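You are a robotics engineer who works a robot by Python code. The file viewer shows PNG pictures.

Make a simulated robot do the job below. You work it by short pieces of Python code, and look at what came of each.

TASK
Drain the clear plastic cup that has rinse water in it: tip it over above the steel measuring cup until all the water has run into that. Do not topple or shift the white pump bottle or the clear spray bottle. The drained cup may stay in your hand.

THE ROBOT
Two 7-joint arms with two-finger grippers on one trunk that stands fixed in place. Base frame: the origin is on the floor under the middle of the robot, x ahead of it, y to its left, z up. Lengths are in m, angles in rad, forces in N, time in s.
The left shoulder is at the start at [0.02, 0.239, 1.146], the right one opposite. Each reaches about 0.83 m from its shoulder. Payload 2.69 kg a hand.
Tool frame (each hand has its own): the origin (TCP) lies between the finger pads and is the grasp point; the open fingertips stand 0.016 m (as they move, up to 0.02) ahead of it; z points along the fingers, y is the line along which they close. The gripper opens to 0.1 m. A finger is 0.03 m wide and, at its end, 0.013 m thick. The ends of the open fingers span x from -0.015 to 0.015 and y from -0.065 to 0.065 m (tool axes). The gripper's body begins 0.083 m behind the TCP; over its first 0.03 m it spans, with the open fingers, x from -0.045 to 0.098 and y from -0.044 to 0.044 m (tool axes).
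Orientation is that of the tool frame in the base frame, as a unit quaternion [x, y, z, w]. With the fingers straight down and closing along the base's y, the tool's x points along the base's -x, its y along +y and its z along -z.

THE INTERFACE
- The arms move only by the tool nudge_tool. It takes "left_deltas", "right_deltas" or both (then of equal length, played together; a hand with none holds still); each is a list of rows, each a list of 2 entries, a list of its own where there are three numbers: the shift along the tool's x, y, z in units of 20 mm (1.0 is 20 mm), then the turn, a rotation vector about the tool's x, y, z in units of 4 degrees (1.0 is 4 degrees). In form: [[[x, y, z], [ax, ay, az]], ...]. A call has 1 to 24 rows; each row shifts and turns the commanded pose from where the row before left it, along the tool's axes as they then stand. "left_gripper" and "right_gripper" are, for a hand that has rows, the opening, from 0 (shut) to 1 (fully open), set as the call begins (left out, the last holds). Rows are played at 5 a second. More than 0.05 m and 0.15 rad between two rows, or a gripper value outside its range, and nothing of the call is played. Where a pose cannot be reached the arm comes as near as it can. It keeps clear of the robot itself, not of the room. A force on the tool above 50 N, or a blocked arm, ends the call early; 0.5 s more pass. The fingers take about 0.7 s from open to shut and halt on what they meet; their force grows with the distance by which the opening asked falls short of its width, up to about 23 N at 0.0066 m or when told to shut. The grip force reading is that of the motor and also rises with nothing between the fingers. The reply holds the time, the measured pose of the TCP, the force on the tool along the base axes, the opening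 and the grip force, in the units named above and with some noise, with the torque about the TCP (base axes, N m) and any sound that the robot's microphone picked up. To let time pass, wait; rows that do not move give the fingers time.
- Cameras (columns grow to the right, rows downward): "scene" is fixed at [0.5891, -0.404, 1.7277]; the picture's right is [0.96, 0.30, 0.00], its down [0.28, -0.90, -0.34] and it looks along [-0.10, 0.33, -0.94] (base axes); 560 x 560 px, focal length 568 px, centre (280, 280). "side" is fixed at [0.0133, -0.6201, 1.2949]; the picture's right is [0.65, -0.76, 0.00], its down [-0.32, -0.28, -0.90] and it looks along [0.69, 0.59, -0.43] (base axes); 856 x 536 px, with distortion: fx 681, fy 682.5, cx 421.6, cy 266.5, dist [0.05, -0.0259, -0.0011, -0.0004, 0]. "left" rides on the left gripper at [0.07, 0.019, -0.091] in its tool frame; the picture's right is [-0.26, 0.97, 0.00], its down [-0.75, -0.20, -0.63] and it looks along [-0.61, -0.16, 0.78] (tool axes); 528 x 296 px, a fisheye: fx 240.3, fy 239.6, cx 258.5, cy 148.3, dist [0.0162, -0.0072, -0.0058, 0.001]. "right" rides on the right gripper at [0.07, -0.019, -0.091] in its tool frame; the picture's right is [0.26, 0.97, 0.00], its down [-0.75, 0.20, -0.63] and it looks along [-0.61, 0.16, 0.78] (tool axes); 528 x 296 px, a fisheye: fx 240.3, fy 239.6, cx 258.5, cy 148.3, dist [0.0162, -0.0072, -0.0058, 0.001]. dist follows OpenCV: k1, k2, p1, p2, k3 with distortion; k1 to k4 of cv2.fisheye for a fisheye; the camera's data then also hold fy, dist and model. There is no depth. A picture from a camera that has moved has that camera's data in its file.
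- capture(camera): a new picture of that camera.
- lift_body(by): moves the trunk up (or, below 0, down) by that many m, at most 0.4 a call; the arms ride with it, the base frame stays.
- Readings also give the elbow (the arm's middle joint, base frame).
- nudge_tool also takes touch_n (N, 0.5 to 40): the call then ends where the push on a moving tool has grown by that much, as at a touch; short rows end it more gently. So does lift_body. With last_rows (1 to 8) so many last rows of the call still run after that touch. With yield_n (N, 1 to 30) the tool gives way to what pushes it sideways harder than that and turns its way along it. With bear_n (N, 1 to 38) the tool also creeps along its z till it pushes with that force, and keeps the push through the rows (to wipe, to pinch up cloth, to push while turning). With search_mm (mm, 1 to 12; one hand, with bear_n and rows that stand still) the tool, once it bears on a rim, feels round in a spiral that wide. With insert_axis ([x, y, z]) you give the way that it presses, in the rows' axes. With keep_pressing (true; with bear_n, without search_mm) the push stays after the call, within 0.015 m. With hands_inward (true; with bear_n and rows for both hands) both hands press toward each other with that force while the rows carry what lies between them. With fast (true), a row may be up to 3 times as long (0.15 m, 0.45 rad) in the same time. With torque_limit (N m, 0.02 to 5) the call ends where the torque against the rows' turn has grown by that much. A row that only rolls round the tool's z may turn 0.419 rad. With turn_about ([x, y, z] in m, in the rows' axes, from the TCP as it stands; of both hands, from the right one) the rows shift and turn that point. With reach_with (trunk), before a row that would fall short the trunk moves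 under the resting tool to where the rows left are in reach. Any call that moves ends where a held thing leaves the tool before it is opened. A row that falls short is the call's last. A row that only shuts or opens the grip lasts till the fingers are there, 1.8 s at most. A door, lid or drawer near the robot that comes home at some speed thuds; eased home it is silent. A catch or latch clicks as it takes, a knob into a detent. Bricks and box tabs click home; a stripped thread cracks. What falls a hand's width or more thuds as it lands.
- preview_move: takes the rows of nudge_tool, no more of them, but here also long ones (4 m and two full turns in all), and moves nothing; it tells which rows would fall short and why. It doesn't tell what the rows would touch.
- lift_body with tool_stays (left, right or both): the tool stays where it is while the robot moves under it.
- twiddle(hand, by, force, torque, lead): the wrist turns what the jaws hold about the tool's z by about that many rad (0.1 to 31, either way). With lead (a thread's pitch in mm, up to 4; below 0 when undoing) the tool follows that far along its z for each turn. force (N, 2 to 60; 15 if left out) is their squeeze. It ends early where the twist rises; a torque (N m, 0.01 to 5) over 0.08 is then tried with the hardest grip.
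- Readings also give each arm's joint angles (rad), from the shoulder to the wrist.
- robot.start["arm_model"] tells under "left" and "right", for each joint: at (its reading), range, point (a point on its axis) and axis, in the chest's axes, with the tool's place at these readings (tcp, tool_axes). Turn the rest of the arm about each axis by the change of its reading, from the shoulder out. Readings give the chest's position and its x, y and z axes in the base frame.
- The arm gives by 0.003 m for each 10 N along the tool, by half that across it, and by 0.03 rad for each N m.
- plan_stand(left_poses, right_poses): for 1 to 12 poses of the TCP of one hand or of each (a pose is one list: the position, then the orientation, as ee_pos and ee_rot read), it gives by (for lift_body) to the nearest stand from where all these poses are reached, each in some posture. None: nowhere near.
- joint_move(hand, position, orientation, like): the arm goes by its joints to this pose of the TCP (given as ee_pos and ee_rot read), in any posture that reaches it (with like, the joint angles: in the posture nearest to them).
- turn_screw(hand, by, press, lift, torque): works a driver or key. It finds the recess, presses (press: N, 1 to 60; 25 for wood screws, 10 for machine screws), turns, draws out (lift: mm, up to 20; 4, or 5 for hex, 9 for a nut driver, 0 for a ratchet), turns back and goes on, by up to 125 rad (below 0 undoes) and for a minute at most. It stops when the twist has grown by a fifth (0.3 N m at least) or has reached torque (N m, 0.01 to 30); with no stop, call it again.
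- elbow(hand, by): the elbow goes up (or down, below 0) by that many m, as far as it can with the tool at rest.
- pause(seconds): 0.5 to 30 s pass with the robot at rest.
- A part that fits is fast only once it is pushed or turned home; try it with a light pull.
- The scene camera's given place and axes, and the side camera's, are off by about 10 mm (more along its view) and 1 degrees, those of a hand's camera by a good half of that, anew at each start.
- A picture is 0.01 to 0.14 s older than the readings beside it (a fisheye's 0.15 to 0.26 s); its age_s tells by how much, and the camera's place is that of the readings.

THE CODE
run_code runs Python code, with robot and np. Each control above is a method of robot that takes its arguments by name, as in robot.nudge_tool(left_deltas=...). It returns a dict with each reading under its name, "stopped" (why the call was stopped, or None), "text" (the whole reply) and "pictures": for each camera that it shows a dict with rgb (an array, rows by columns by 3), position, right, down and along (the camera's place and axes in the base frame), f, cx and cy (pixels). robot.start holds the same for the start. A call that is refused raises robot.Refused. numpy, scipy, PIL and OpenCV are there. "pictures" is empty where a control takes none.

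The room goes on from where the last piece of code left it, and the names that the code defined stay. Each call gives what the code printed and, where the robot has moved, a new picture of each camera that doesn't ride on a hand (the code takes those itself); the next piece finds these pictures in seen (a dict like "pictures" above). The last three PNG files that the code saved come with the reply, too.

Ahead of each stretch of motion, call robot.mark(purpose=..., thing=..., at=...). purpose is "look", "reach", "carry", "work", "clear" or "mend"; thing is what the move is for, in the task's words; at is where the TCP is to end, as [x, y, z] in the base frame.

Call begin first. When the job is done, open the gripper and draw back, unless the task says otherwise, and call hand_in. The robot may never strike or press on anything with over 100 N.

Request:
begin()

```text
The code runs in /workdir/runs/start0.
time: 0.0
left_ee_pos: [0.4287, 0.0565, 1.1881]
left_ee_rot: [0.0, 1.0, 0.001, 0.0]
left_ft_force: [-0.2, 0.0, 0.7]
left_torque: [0.01, -0.01, -0.01]
left_gripper_width: 0.0999
left_grasp_force: 0.1
left_joint angles: [2.82, -0.072, 0.504, 1.497, -0.106, -1.316, 0.525]
left_elbow: [0.1481, 0.2021, 1.4425]
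right_ee_pos: [0.4426, -0.3981, 1.1286]
right_ee_rot: [0.0, 1.0, 0.001, -0.001]
right_ft_force: [-0.1, 0.2, -0.1]
right_torque: [0.02, -0.01, 0.01]
right_gripper_width: 0.1
right_grasp_force: 0.2
right_joint angles: [2.794, 0.155, -0.337, 1.609, -0.017, -1.14, -0.361]
right_elbow: [0.1556, -0.2985, 1.4309]
trunk travel left (down, up): [-0.372, 0.318]
chest position: [0.0206, 0.0005, 1.145]
chest axes: [[0.9999, -0.0002, -0.0172], [0.0002, 1.0, 0.0], [0.0172, 0.0, 0.9999]]
at 0 s; pictures: scene, side
```

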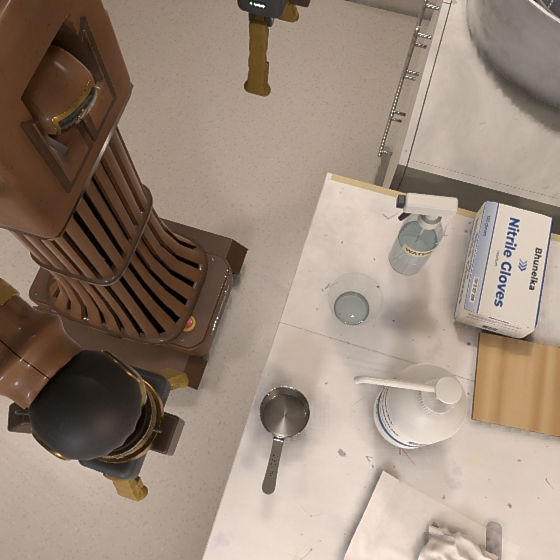

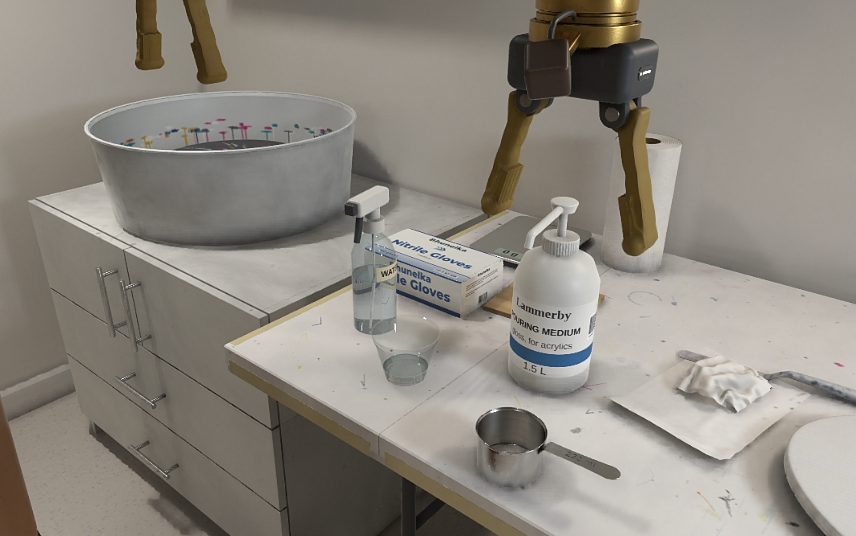

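```python
import numpy as np, cv2, pprint
from PIL import Image
print(robot.start.keys())
pprint.pprint(robot.start['arm_model'])
P={}
for c in ['scene','side','left','right']:
    r=robot.capture(camera=c)
    P[c]=r['pictures'][c]
    print(c,{k:v for k,v in P[c].items() if k!='rgb'})
def crop(p,box,s,name):
    im=Image.fromarray(p['rgb']).crop(box)
    im=im.resize((im.width*s,im.height*s),Image.BICUBIC); im.save(name)
crop(P['scene'],(240,180,480,500),4,'a.png')
crop(P['side'],(330,170,640,500),4,'b.png')
crop(P['right'],(0,0,528,296),2,'c.png')
```

```text
dict_keys(['stopped', 'text', 'time', 'left_ee_pos', 'left_ee_rot', 'left_ft_force', 'left_torque', 'left_gripper_width', 'left_grasp_force', 'left_joint angles', 'left_elbow', 'right_ee_pos', 'right_ee_rot', 'right_ft_force', 'right_torque', 'right_gripper_width', 'right_grasp_force', 'right_joint angles', 'right_elbow', 'trunk travel left (down, up)', 'chest position', 'chest axes', 'pictures', 'arm_model'])
{'left': {'at': [2.8201,
                 -0.07103,
                 0.50405,
                 1.49697,
                 -0.10699,
                 -1.3165,
                 0.52604],
          'axis': [[0.0, -1.0, 0.0],
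                   [-0.9541, 0.0, 0.2995],
                   [-0.2988, 0.071, -0.9517],
                   [0.4794, 0.8734, -0.0854],
                   [-0.845, 0.4857, 0.224],
                   [-0.502, -0.8647, -0.0188],
                   [-0.0339, -0.002, 0.9994]],
          'point': [[0.0002, 0.1698, 0.0004],
                    [0.0002, 0.2389, 0.0004],
                    [0.0291, 0.232, 0.0925],
                    [0.121, 0.2017, 0.2985],
                    [0.2084, 0.1544, 0.3059],
                    [0.3794, 0.0562, 0.2606],
                    [0.3813, 0.0563, 0.2056]],
          'range': [[-1.15192, 2.96706],
                    [-0.40143, 2.56563],
                    [-2.56563, 2.56563],
                    [0.03491, 2.51327],
                    [-2.86234, 2.86234],
                    [-2.00713, 2.00713],
                    [-3.00197, 3.00197]],
          'slides': [False, False, False, False, False, False, False],
          'tcp': [0.3864, 0.0566, 0.0557],
          'tool_axes': [[-0.9994, 0.0002, -0.0339],
                        [0.0002, 1.0, 0.0021],
                        [0.0339, 0.002, -0.9994]]},
 'right': {'at': [2.79497,
                  0.15464,
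                  -0.33685,
                  1.60989,
                  -0.01745,
                  -1.13883,
                  -0.36093],
           'axis': [[0.0, -1.0, 0.0],
                    [0.9463, 0.0, -0.3234],
                    [0.3196, -0.1539, 0.935],
                    [0.3597, 0.9326, 0.0305],
                    [0.8635, -0.3203, -0.3897],
                    [-0.3535, -0.9353, -0.0145],
                    [0.0347, 0.0023, -0.9994]],
           'point': [[0.0002, -0.1697, 0.0004],
                     [0.0002, -0.2388, 0.0004],
                     [0.0311, -0.2536, 0.0909],
                     [0.1292, -0.298, 0.2914],
                     [0.2219, -0.3335, 0.2815],
                     [0.3966, -0.3983, 0.2027],
                     [0.3985, -0.3982, 0.1477]],
           'range': [[-1.15192, 2.96706],
                     [-0.40143, 2.56563],
                     [-2.56563, 2.56563],
                     [0.03491, 2.51327],
                     [-2.86234, 2.86234],
                     [-2.00713, 2.00713],
                     [-3.00197, 3.00197]],
           'slides': [False, False, False, False, False, False, False],
           'tcp': [0.4037, -0.3978, -0.0022],
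           'tool_axes': [[-0.9994, 0.0006, -0.0347],
                         [0.0005, 1.0, 0.0024],
                         [0.0347, 0.0023, -0.9994]]}}
scene {'position': array([ 0.5891, -0.404 ,  1.7277]), 'right': array([0.9554, 0.2953, 0.    ]), 'down': array([ 0.2773, -0.8972, -0.3436]), 'along': array([-0.1015,  0.3283, -0.9391]), 'f': 567.5, 'cx': 280.0, 'cy': 280.0, 'age_s': 0.078}
side {'position': array([ 0.0133, -0.6201,  1.2949]), 'right': array([ 0.6517, -0.7584,  0.    ]), 'down': array([-0.3238, -0.2782, -0.9043]), 'along': array([ 0.6858,  0.5894, -0.4269]), 'f': 681.0, 'cx': 421.6, 'cy': 266.5, 'fy': 682.5, 'dist': array([ 0.05  , -0.0259, -0.0011, -0.0004,  0.    ]), 'model': 'radial', 'age_s': 0.092}
left {'position': array([0.3585, 0.0738, 1.2795]), 'right': array([2.580e-01, 9.662e-01, 5.000e-04]), 'down': array([ 0.7526, -0.2013,  0.6269]), 'along': array([ 0.6058, -0.1614, -0.779 ]), 'f': 240.3, 'cx': 258.5, 'cy': 148.3, 'fy': 239.6, 'dist': array([ 0.0162, -0.0072, -0.0058,  0.001 ]), 'model': 'fisheye', 'age_s': 0.195}
right {'position': array([ 0.3725, -0.4172,  1.2197]), 'right': array([-0.2581,  0.9661,  0.0025]), 'down': array([0.7506, 0.1989, 0.6301]), 'along': array([ 0.6083,  0.1645, -0.7765]), 'f': 240.3, 'cx': 258.5, 'cy': 148.3, 'fy': 239.6, 'dist': array([ 0.0162, -0.0072, -0.0058,  0.001 ]), 'model': 'fisheye', 'age_s': 0.215}
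at 0 s; pictures: a.png, b.png, c.png
```

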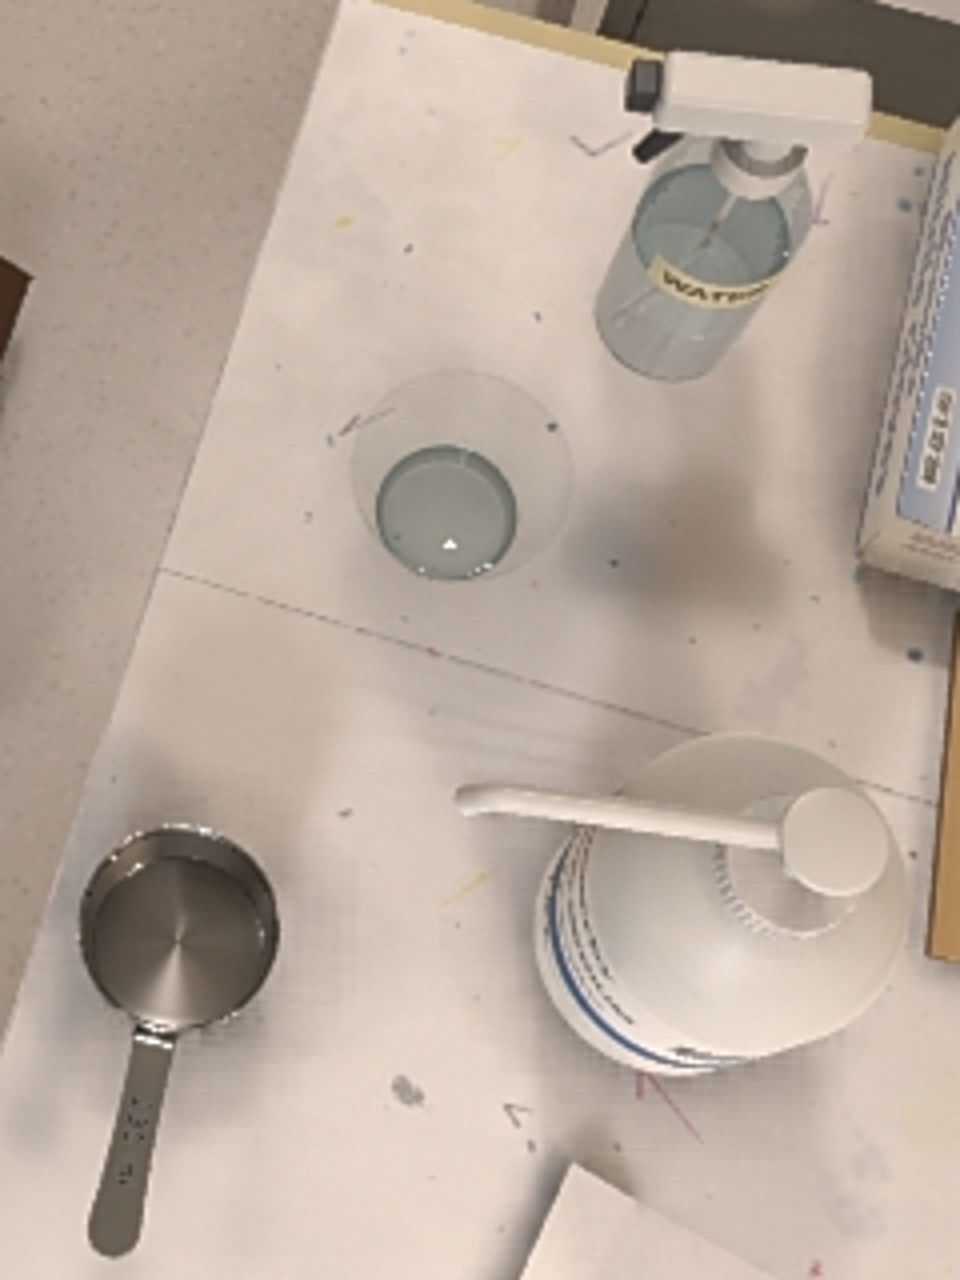

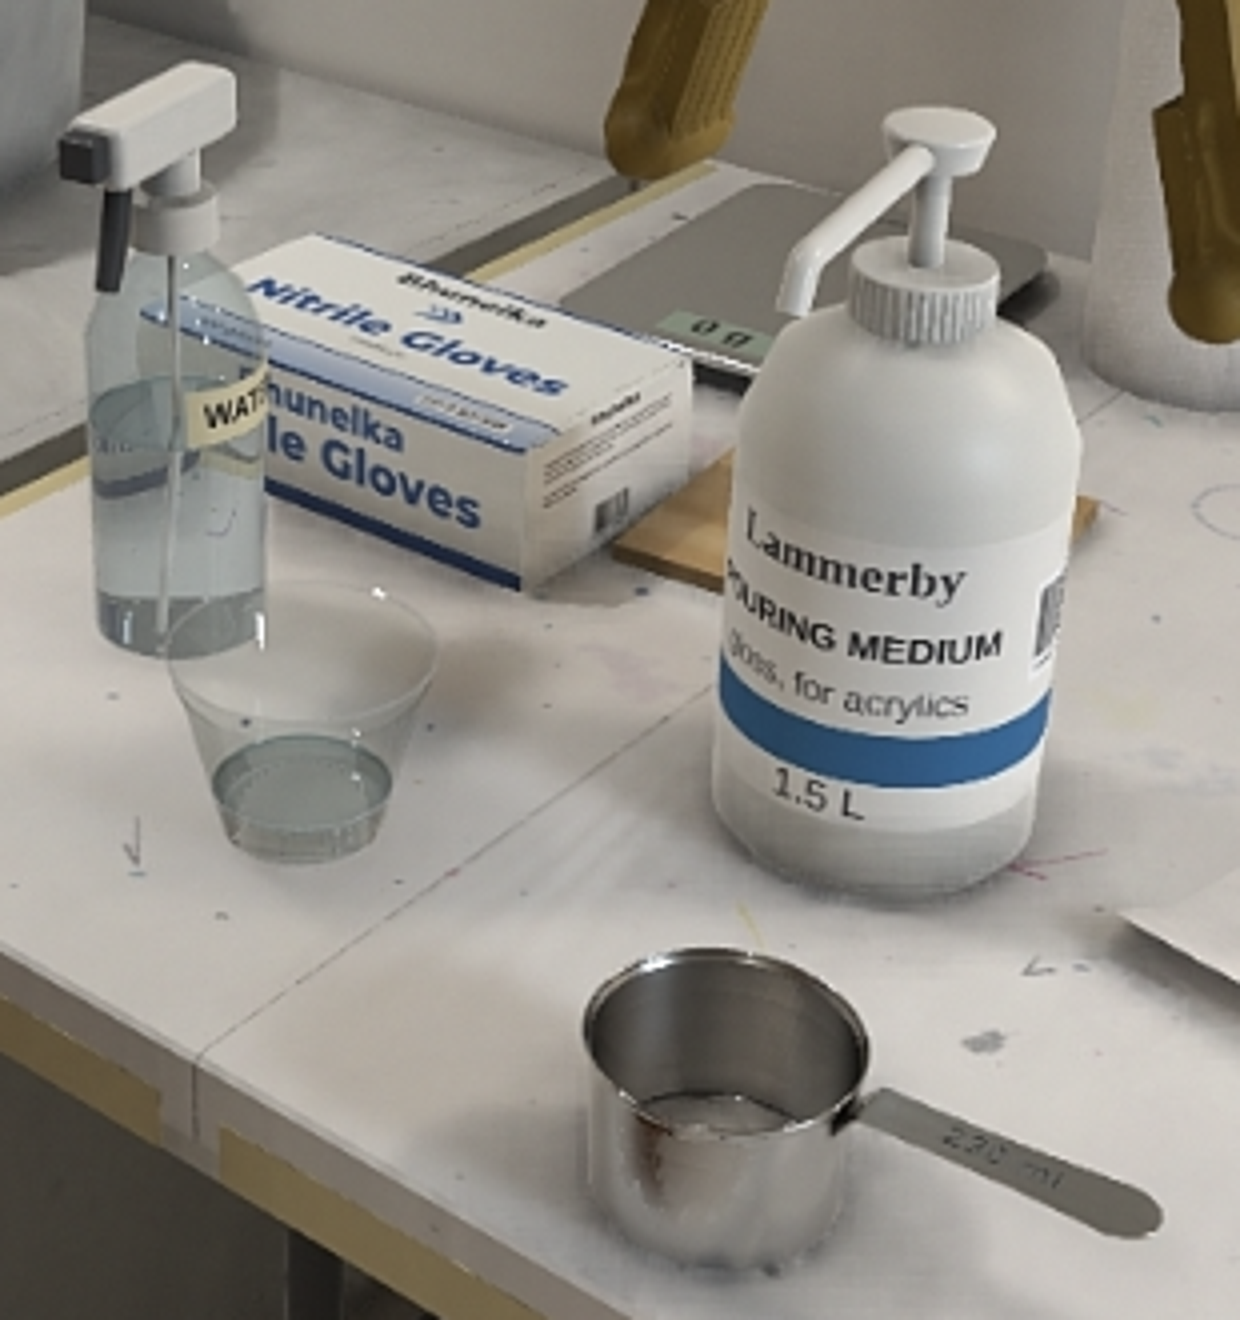

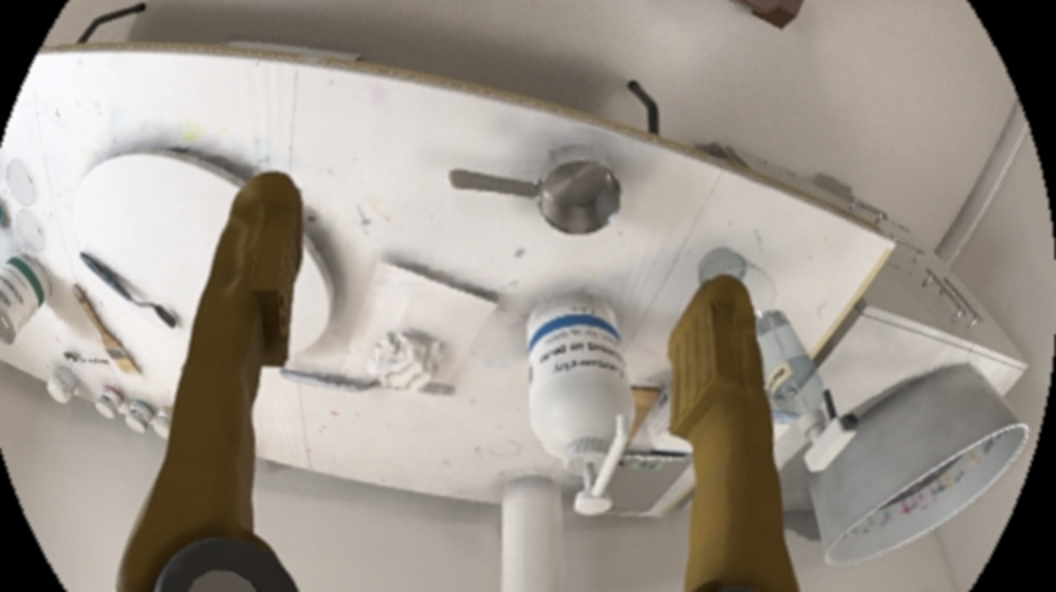

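```python
def ray(p,u,v):
    K=np.array([[p['f'],0,p['cx']],[0,p.get('fy',p['f']),p['cy']],[0,0,1.]])
    pt=np.array([[[u,v]]],float)
    if p.get('model')=='fisheye': x,y=cv2.fisheye.undistortPoints(pt,K,np.array(p['dist'],float))[0,0]
    elif 'dist' in p: x,y=cv2.undistortPoints(pt,K,np.array(p['dist'],float))[0,0]
    else: x,y=(u-p['cx'])/p['f'],(v-p['cy'])/p['f']
    d=x*p['right']+y*p['down']+p['along']
    return np.array(p['position']),d/np.linalg.norm(d)
def proj(p,X):
    X=np.atleast_2d(X).astype(float)-p['position']
    C=np.stack([X@p['right'],X@p['down'],X@p['along']],1)
    fx,fy=p['f'],p.get('fy',p['f'])
    if p.get('model')=='fisheye':
        r=np.hypot(C[:,0],C[:,1]); th=np.arctan2(r,C[:,2]); k=p['dist']
        td=th*(1+k[0]*th**2+k[1]*th**4+k[2]*th**6+k[3]*th**8)
        return np.stack([p['cx']+fx*td*C[:,0]/r,p['cy']+fy*td*C[:,1]/r],1)
    x,y=C[:,0]/C[:,2],C[:,1]/C[:,2]
    if 'dist' in p:
        k1,k2,p1,p2,k3=p['dist']; r2=x*x+y*y; s=1+k1*r2+k2*r2**2+k3*r2**3
        x,y=x*s+2*p1*x*y+p2*(r2+2*x*x), y*s+p1*(r2+2*y*y)+2*p2*x*y
    return np.stack([p['cx']+fx*x,p['cy']+fy*y],1)
def tri(obs,PP=None):
    PP=PP or P
    A=np.zeros((3,3));b=np.zeros(3);R=[]
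    for c,(u,v) in obs.items():
        o,d=ray(PP[c],u,v);M=np.eye(3)-np.outer(d,d);A+=M;b+=M@o;R.append((o,M))
    X=np.linalg.solve(A,b)
    return X,[round(float(np.linalg.norm(M@(X-o))),4) for o,M in R]
sc=lambda x,y:(240+x/4-.5,180+y/4-.5)
sd=lambda x,y:(330+x/4-.5,170+y/4-.5)
rt=lambda x,y:(x/2-.5,y/2-.5)
pts={
'cup rim':dict(scene=sc(462,476),side=sd(303,650)),
'cup water':dict(scene=sc(446,512),side=sd(302,780)),
'steel rim':dict(scene=sc(179,928),side=sd(727,1041),right=rt(580,197)),
'steel handle tip':dict(scene=sc(111,1256),side=sd(1160,1222),right=rt(449,178)),
'pump top':dict(scene=sc(835,840),side=sd(939,125),right=rt(594,505)),
'pump nozzle':dict(scene=sc(465,803),side=sd(795,305),right=rt(620,417)),
'seam edge':dict(scene=sc(161,570),side=sd(197,1060),right=rt(722,168)),
'red dot':dict(scene=sc(434,652),side=sd(452,873)),
'grey blob':dict(scene=sc(407,1090),side=sd(985,1042),right=rt(520,252)),
'paper corner':dict(scene=sc(572,1163),side=sd(1117,913),right=rt(497,303)),
'spray nozzle':dict(scene=sc(630,87),side=sd(80,158),right=rt(850,422)),
'blue dot':dict(scene=sc(552,427),side=sd(246,722)),
'corner':dict(scene=(329,173),side=(225,345),right=rt(893,243)),
}
for k,o in pts.items():
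    X,e=tri(o);print(k,X.round(4),e, tri({c:o[c] for c in ['scene','side']})[0].round(4))
crop(P['left'],(0,0,528,296),2,'a.png')
crop(P['scene'],(0,0,560,560),2,'b.png')
crop(P['side'],(0,0,856,536),2,'c.png')
```

```text
cup rim [ 0.6199 -0.0734  0.8079] [0.0037, 0.0037] [ 0.6199 -0.0734  0.8079]
cup water [ 0.6192 -0.073   0.7546] [0.0038, 0.0038] [ 0.6192 -0.073   0.7546]
steel rim [ 0.5625 -0.2928  0.7904] [0.0019, 0.0067, 0.0086] [ 0.5604 -0.289   0.789 ]
steel handle tip [ 0.5728 -0.4211  0.7949] [0.0033, 0.0075, 0.0102] [ 0.5721 -0.4161  0.7903]
pump top [ 0.7583 -0.2299  1.0062] [0.0004, 0.0105, 0.0109] [ 0.7583 -0.2245  0.9981]
pump nozzle [ 0.6463 -0.2492  0.9846] [0.0016, 0.0091, 0.0105] [ 0.6439 -0.2447  0.9793]
seam edge [ 0.5054 -0.1327  0.7322] [0.0011, 0.0056, 0.0049] [ 0.5035 -0.1313  0.7333]
red dot [ 0.6316 -0.1317  0.7356] [0.0036, 0.0036] [ 0.6316 -0.1317  0.7356]
grey blob [ 0.6708 -0.323   0.7422] [0.0025, 0.0089, 0.0112] [ 0.6693 -0.3176  0.7376]
paper corner [ 0.7401 -0.3325  0.7587] [0.0028, 0.0103, 0.0126] [ 0.7396 -0.3261  0.7523]
spray nozzle [0.6392 0.0409 0.9622] [0.0035, 0.0096, 0.0104] [0.6363 0.0448 0.9553]
blue dot [ 0.656  -0.0117  0.7357] [0.0043, 0.0043] [ 0.656  -0.0117  0.7357]
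corner [0.5068 0.1968 0.7316] [0.0044, 0.0066, 0.0042] [0.5045 0.1968 0.7313]
at 0 s; pictures: a.png, b.png, c.png
```

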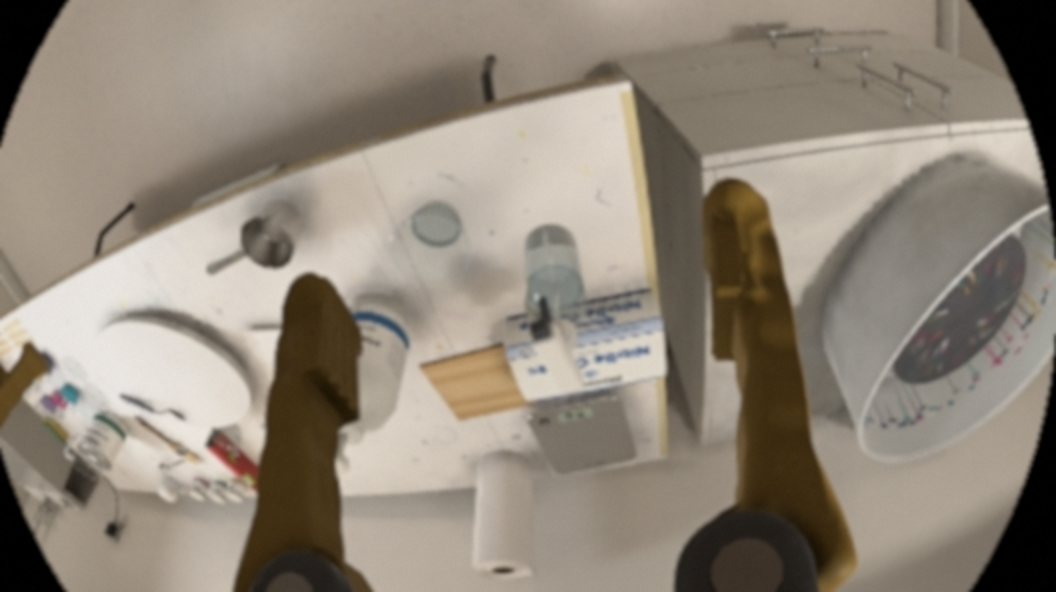

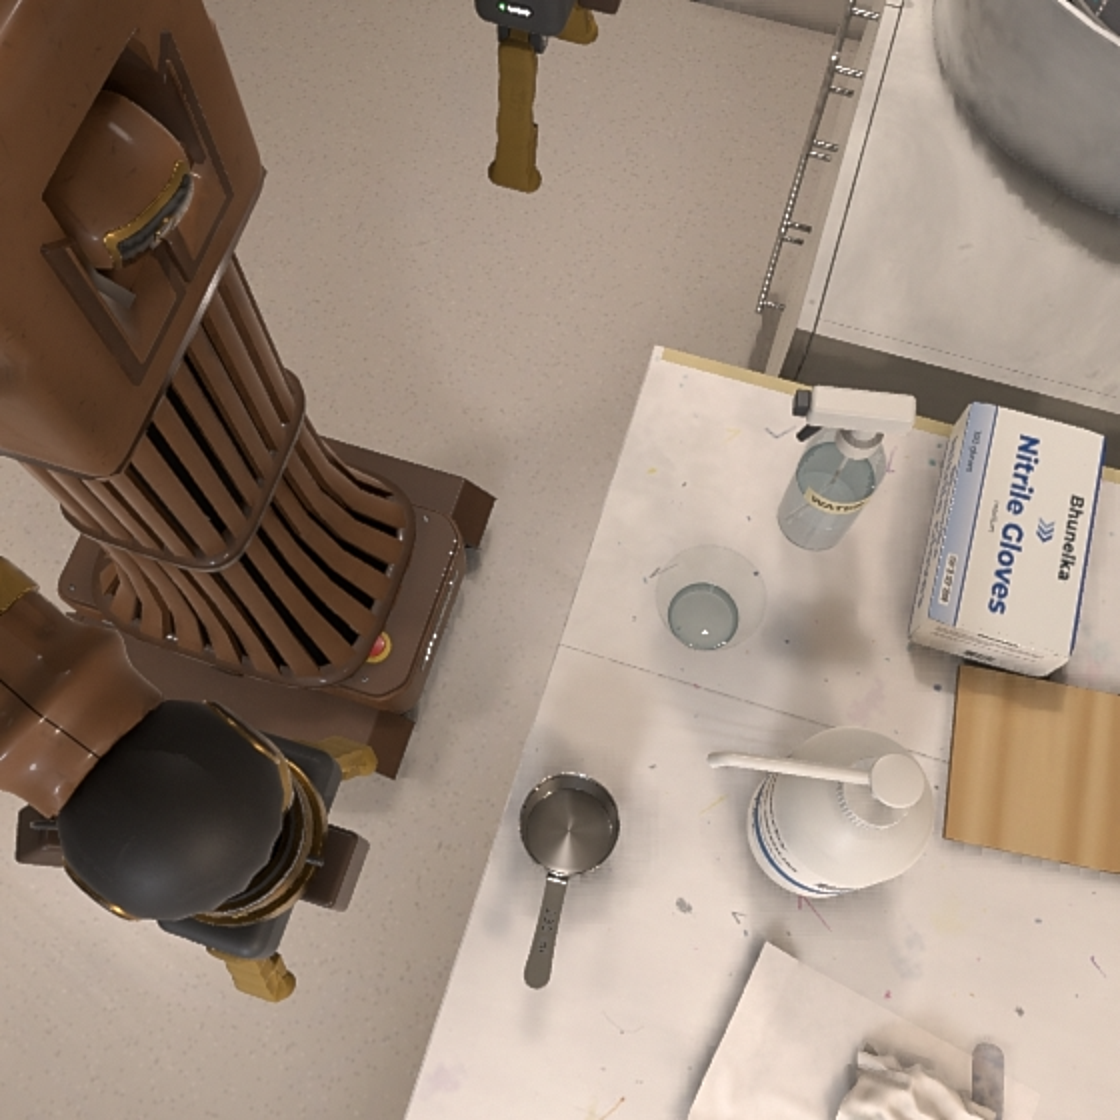

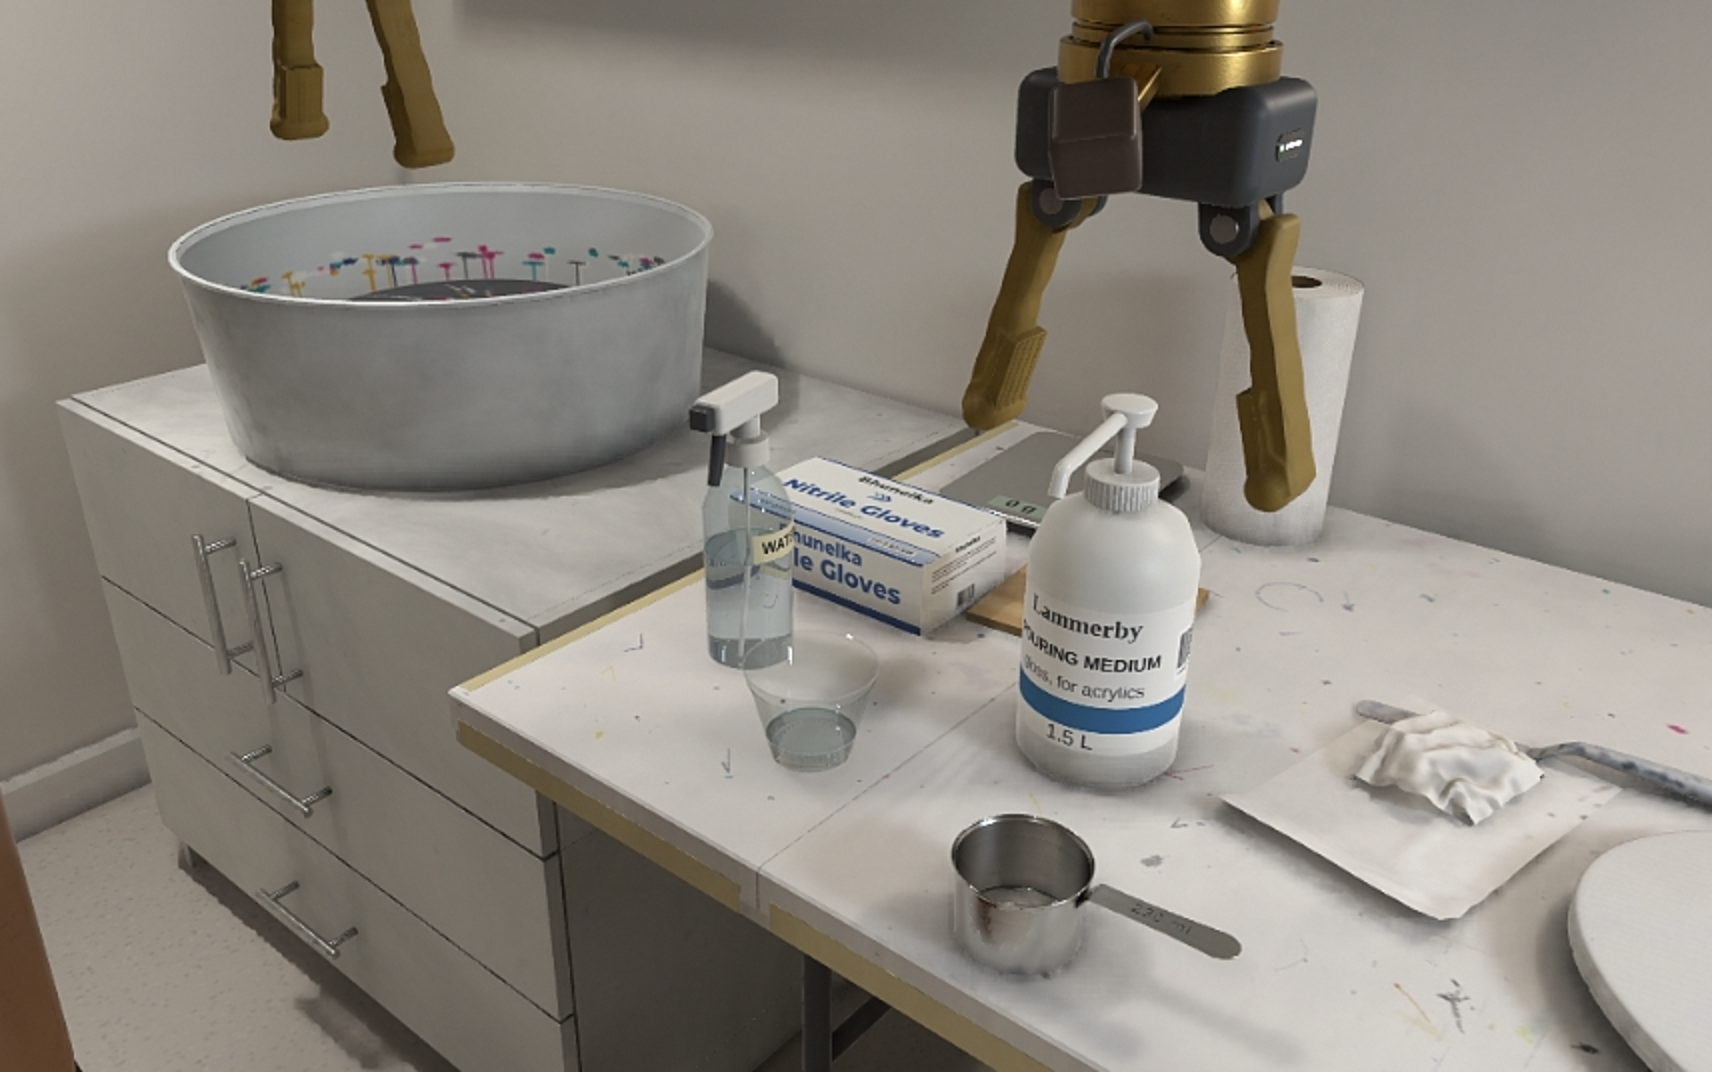

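```python
def avg(c,n=6):
    L=[robot.capture(camera=c)['pictures'][c] for _ in range(n)]
    p=dict(L[-1]);p['rgb']=np.mean([l['rgb'] for l in L],0).round().astype(np.uint8)
    for k in ['position','right','down','along']: p[k]=np.mean([l[k] for l in L],0)
    return p
P={c:avg(c) for c in ['scene','side','left','right']}
def grid(p,box,s,name,step=10,pts=None,gain=None):
    a=p['rgb'][box[1]:box[3],box[0]:box[2]].astype(float)
    if gain: a=np.clip((a-gain[0])*255/(gain[1]-gain[0]),0,255)
    im=cv2.resize(a.astype(np.uint8),None,fx=s,fy=s,interpolation=cv2.INTER_CUBIC)
    if pts is not None:
        for u,v in pts: cv2.circle(im,(int(round((u-box[0]+.5)*s)),int(round((v-box[1]+.5)*s))),1,(255,0,0),-1)
    Image.fromarray(im).save(name)
grid(P['left'],(90,30,340,220),6,'a.png',gain=(60,230))
grid(P['right'],(210,60,460,270),6,'b.png',gain=(60,240))
grid(P['side'],(470,80,680,270),6,'c.png')
```

```text
at 0 s; pictures: a.png, b.png, c.png
```

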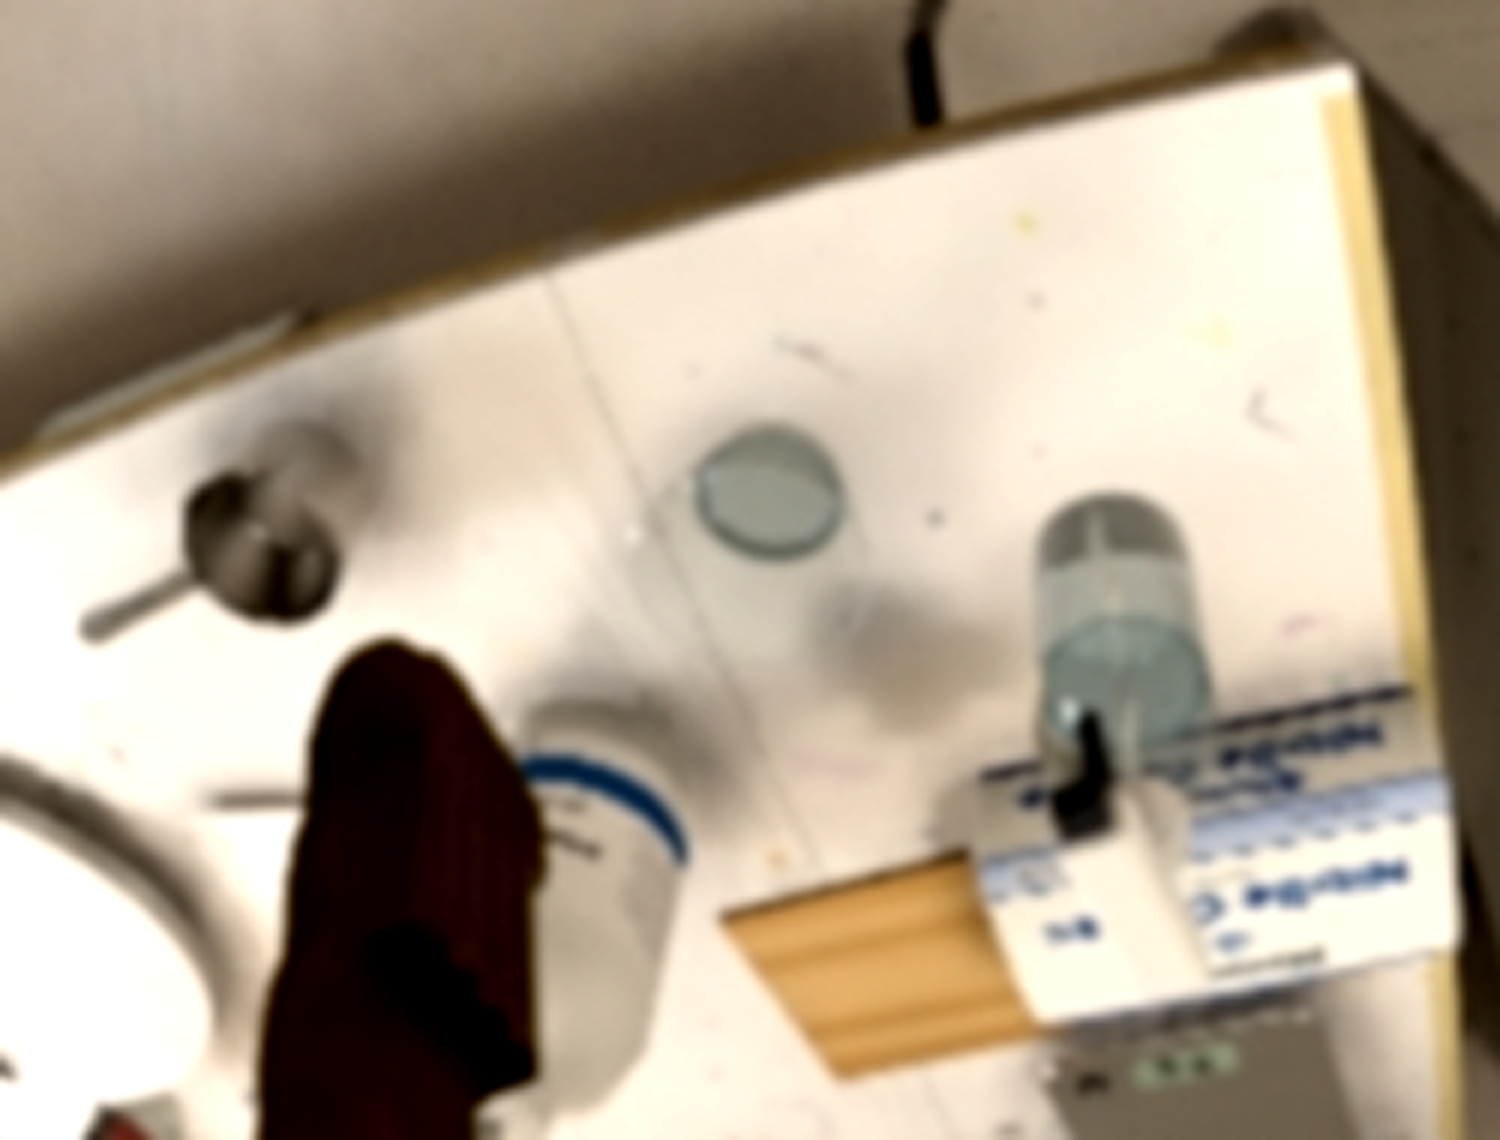

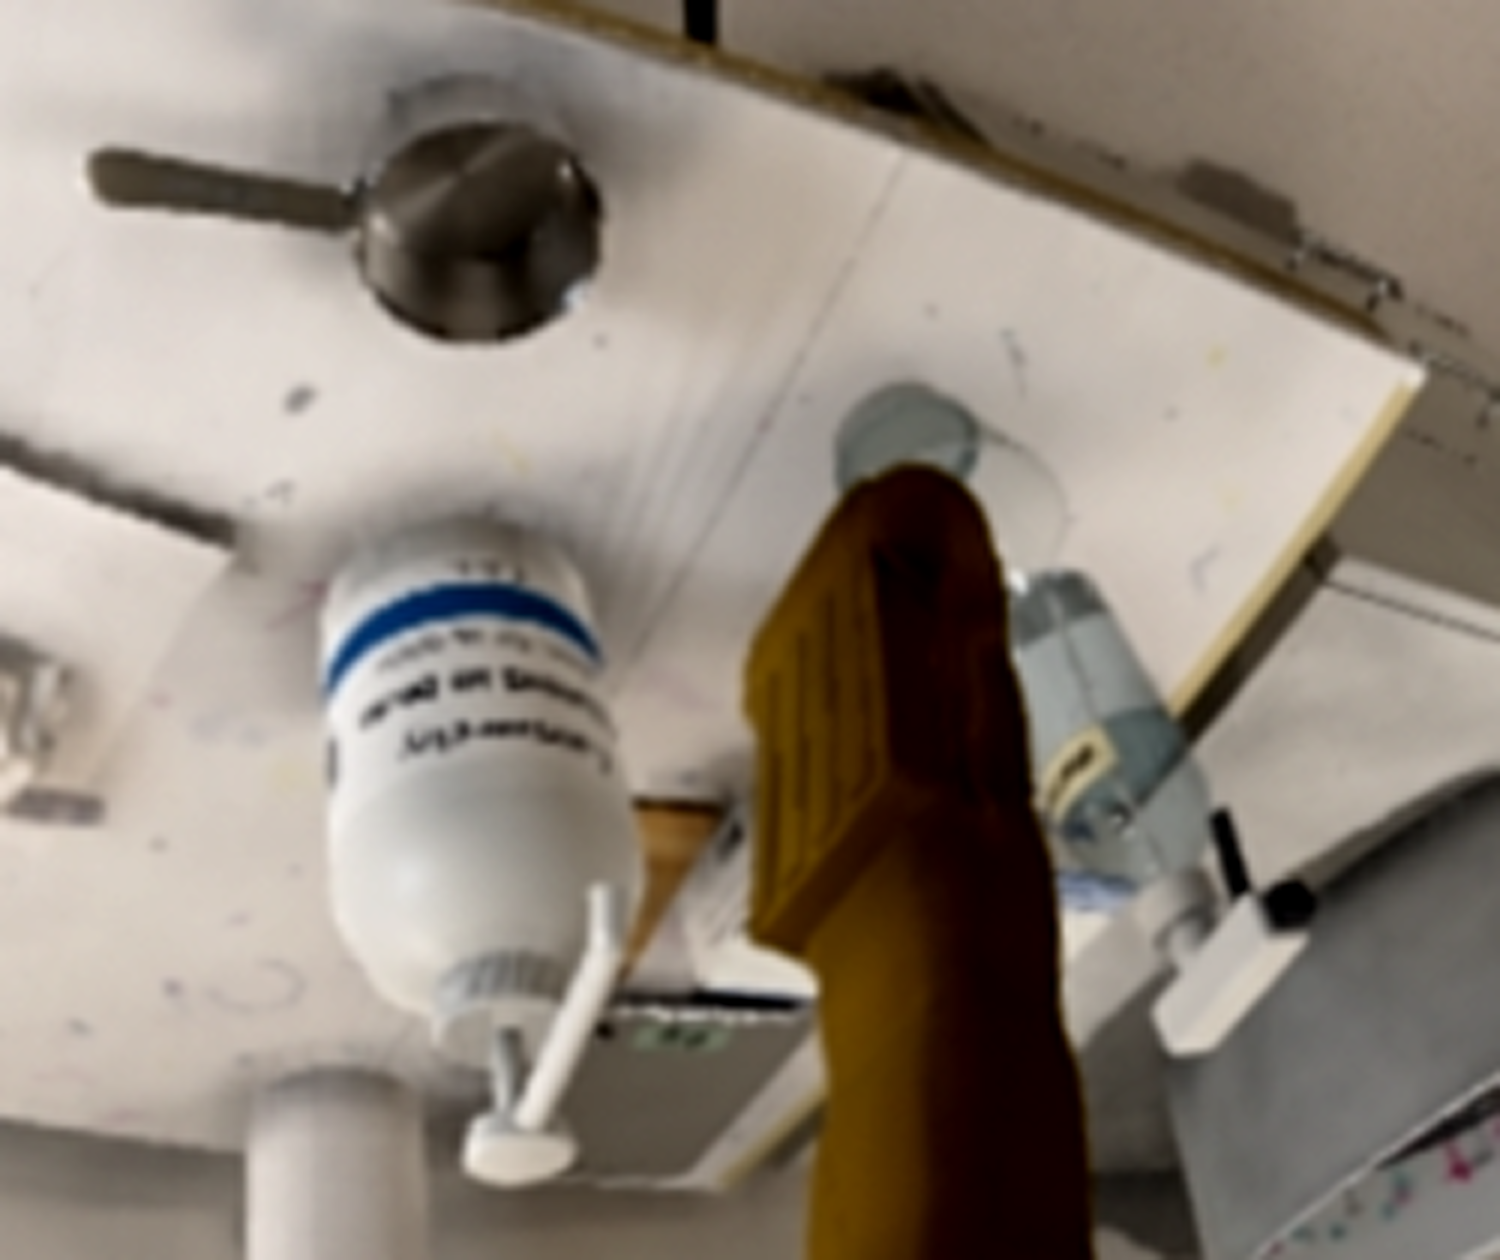

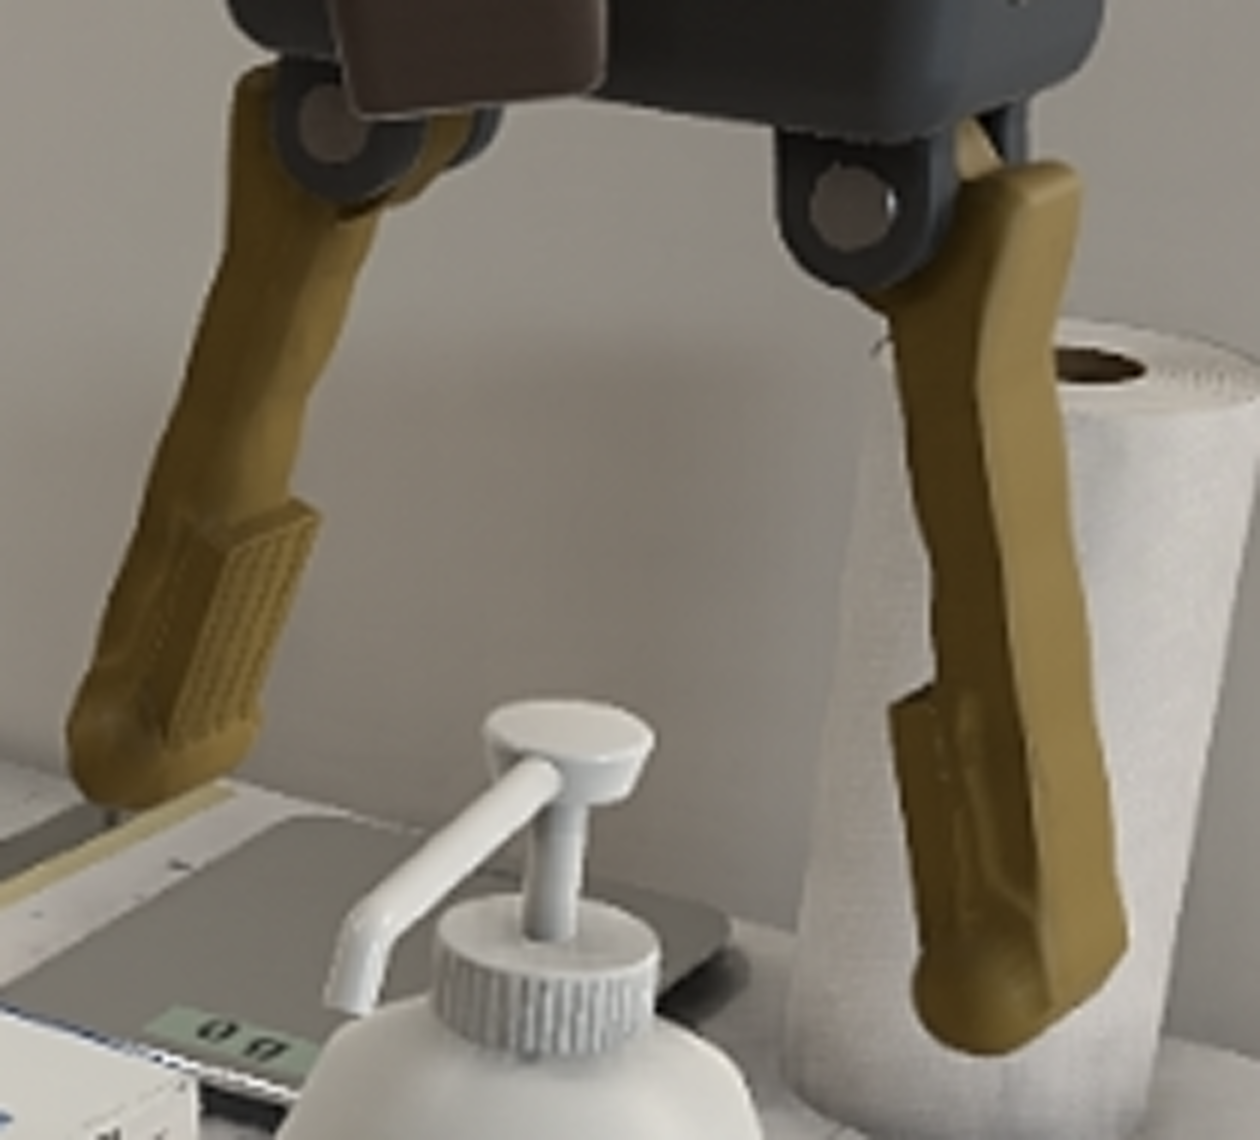

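```python
from scipy.spatial.transform import Rotation as Rot, Slerp
from scipy.optimize import least_squares
def mk(c,x0,y0,s): return lambda x,y:(c,(x0+x/s-.5,y0+y/s-.5))
sc4=mk('scene',240,180,4);sd4=mk('side',330,170,4);L6=mk('left',90,30,6);R6=mk('right',210,60,6);sc2=mk('scene',0,0,2);sd2=mk('side',0,0,2);S6=mk('side',470,80,6)
OBS={ # name:(on table, sigma px, obs)
'yel':(1,.5,[sc4(344,221),sd2(600,735),L6(1026,222),R6(1216,356)]),
'd1':(1,.5,[sc4(408,248),sd2(637,717),L6(1036,299),R6(1170,413)]),
'd2':(1,.5,[sc4(308,517),sd4(221,915),L6(692,370),R6(932,311)]),
'blue':(1,.5,[sc4(552,427),sd4(246,722),L6(935,517)]),
'd3':(1,.5,[sc4(537,317),sd4(113,695),L6(1039,451)]),
'red':(1,.5,[sc4(434,652),sd4(452,873),R6(765,425)]),
'seam':(1,1,[sc4(161,570),sd4(197,1060),L6(548,272),R6(905,152)]),
'corner':(1,1,[sc2(657,346),sd2(449,690),L6(1355,62),R6(1428,372)]),
'blob':(1,.5,[sc4(407,1090),sd4(985,1042),R6(298,399)]),
'd4':(1,.5,[sc4(345,812),R6(601,340)]),
'pumptop':(0,1,[sc4(835,840),sd4(939,125),R6(519,1160)]),
'nozzle':(0,1,[sd4(795,308),R6(603,888)]),
'handle':(0,1,[sc4(111,1256),sd4(1160,1222),R6(86,172),L6(82,636)]),
'steel':(0,1,[sc4(179,928),sd4(727,1041),R6(480,231),L6(262,547)]),
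'water':(0,1,[sc4(446,512),sd4(302,780),L6(770,505)]),
'spray':(0,1,[sc4(630,87),sd4(76,160),R6(1295,903)]),
'board':(0,1,[sc2(946,836),L6(720,917)]),
'paper':(0,1,[sc4(572,1163),sd4(1117,913),R6(236,550)]),
}
S=robot.start
def T(h,v,r=S): return np.array(r[h+'_ee_pos'])+Rot.from_quat(r[h+'_ee_rot']).apply(v)
KN=[(T('right',[0,.0575,.009]),[S6(165,745),sc2(352,760)]),(T('right',[0,-.0575,.009]),[S6(1020,965),sc2(272,980)]),
    (T('left',[0,.0575,.009]),[sd2(299,122)]),(T('left',[0,-.0575,.009]),[sd2(424,150),sc2(515,177)])]
def adj(p,d):
    B=np.stack([p['right'],p['down'],p['along']],1)
    q=dict(p);q['position']=p['position']+B@d[:3];B2=B@Rot.from_rotvec(d[3:]).as_matrix()
    q['right'],q['down'],q['along']=B2.T;return q
CN=['scene','side','left','right']
base=lambda c:c.split('_')[0]
def BA(verbose=True):
    names=list(OBS)
    x0=np.r_[np.zeros(24),0.735,np.concatenate([tri(dict(OBS[n][2]))[0] for n in names])]
    def res(x,show=False):
        D={c:x[6*i:6*i+6] for i,c in enumerate(CN)}
        Q={c:adj(P[c],D[base(c)]) for c in P};r=[]
        for c in CN:
            s=np.array([.006,.006,.012,.01,.01,.01])*(1 if c in CN[:2] else .55);r+=list(D[c]/s)
        for j,n in enumerate(names):
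            X=x[25+3*j:28+3*j];t,sg,o=OBS[n];e=[]
            if t:r.append((X[2]-x[24])/.0007)
            for c,uv in o: ee=proj(Q[c],X)[0]-uv;r+=list(ee/sg);e.append(round(float(np.hypot(*ee)),1))
            if show:print(n,X.round(4),e)
        for X,o in KN:
            for c,uv in o:
                ee=proj(Q[c],X)[0]-uv;r+=list(ee/2)
                if show:print('tip',c,ee.round(1))
        return np.array(r)
    s=least_squares(res,x0,x_scale=.01,loss='soft_l1',f_scale=2)
    if verbose:res(s.x,True)
    D={c:s.x[6*i:6*i+6] for i,c in enumerate(CN)}
    sd_=np.sqrt(np.diag(np.linalg.inv(s.jac.T@s.jac)))
    j=names.index('water');print('table',s.x[24].round(4),sd_[24].round(4),'sd water',sd_[25+3*j:28+3*j].round(4));print({c:D[c].round(4) for c in D})
    return D,s.x[24],{n:s.x[25+3*j:28+3*j] for j,n in enumerate(names)}
D,ZT,XP=BA()
Q={c:adj(P[c],D[base(c)]) for c in P}
grid(P['side'],(360,300,455,395),12,'a.png',gain=(80,200))
grid(P['scene'],(315,260,395,340),12,'b.png',gain=(110,220))
grid(P['side'],(465,395,565,495),12,'c.png')
```

```text
yel [0.5321 0.0303 0.7646] [0.4, 0.4, 0.1, 0.2]
d1 [0.5637 0.0262 0.7649] [0.1, 0.2, 0.1, 0.3]
d2 [ 0.555  -0.1116  0.765 ] [0.1, 0.1, 0.3, 0.1]
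blue [ 0.6476 -0.0389  0.7648] [0.1, 0.1, 0.0]
d3 [0.6286 0.0106 0.765 ] [0.2, 0.3, 0.1]
red [ 0.6231 -0.154   0.7645] [0.2, 0.2, 0.1]
seam [ 0.4987 -0.1535  0.7644] [0.6, 1.0, 0.5, 0.4]
corner [0.4999 0.1599 0.7646] [0.7, 0.2, 0.8, 0.7]
blob [ 0.6593 -0.3328  0.7648] [0.1, 0.1, 0.3]
d4 [ 0.6052 -0.232   0.7647] [0.1, 0.1]
pumptop [ 0.7471 -0.2414  1.0158] [0.0, 0.1, 0.3]
nozzle [ 0.6322 -0.2624  0.998 ] [0.2, 0.2]
handle [ 0.5647 -0.4265  0.8144] [0.4, 0.2, 0.5, 0.4]
steel [ 0.5538 -0.3039  0.8139] [0.0, 0.3, 0.3, 0.3]
water [ 0.6121 -0.0972  0.7827] [0.2, 0.3, 0.8]
spray [0.6295 0.0189 0.9745] [0.3, 0.4, 0.7]
board [ 0.8508 -0.2177  0.7681] [0.4, 0.7]
paper [ 0.7274 -0.3413  0.7786] [0.2, 0.2, 0.6]
tip side [-0.1 -0.9]
tip scene [-0.6  0.2]
tip side [-1.2  0.3]
tip scene [-1.  -0.1]
tip side [0.2 1. ]
tip side [ 0.4 -0. ]
tip scene [0.6 0.4]
table 0.7647 0.0035 sd water [0.0028 0.0025 0.0038]
{'scene': array([-0.0056,  0.0016,  0.0019, -0.0062, -0.0051,  0.0038]), 'side': array([ 0.    , -0.008 ,  0.0051,  0.0017,  0.0173,  0.0005]), 'left': array([-0.0008, -0.0006, -0.001 ,  0.0003, -0.0015, -0.0011]), 'right': array([ 0.0032, -0.0024,  0.0054,  0.003 ,  0.002 ,  0.0003])}
at 0 s; pictures: a.png, b.png, c.png
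```

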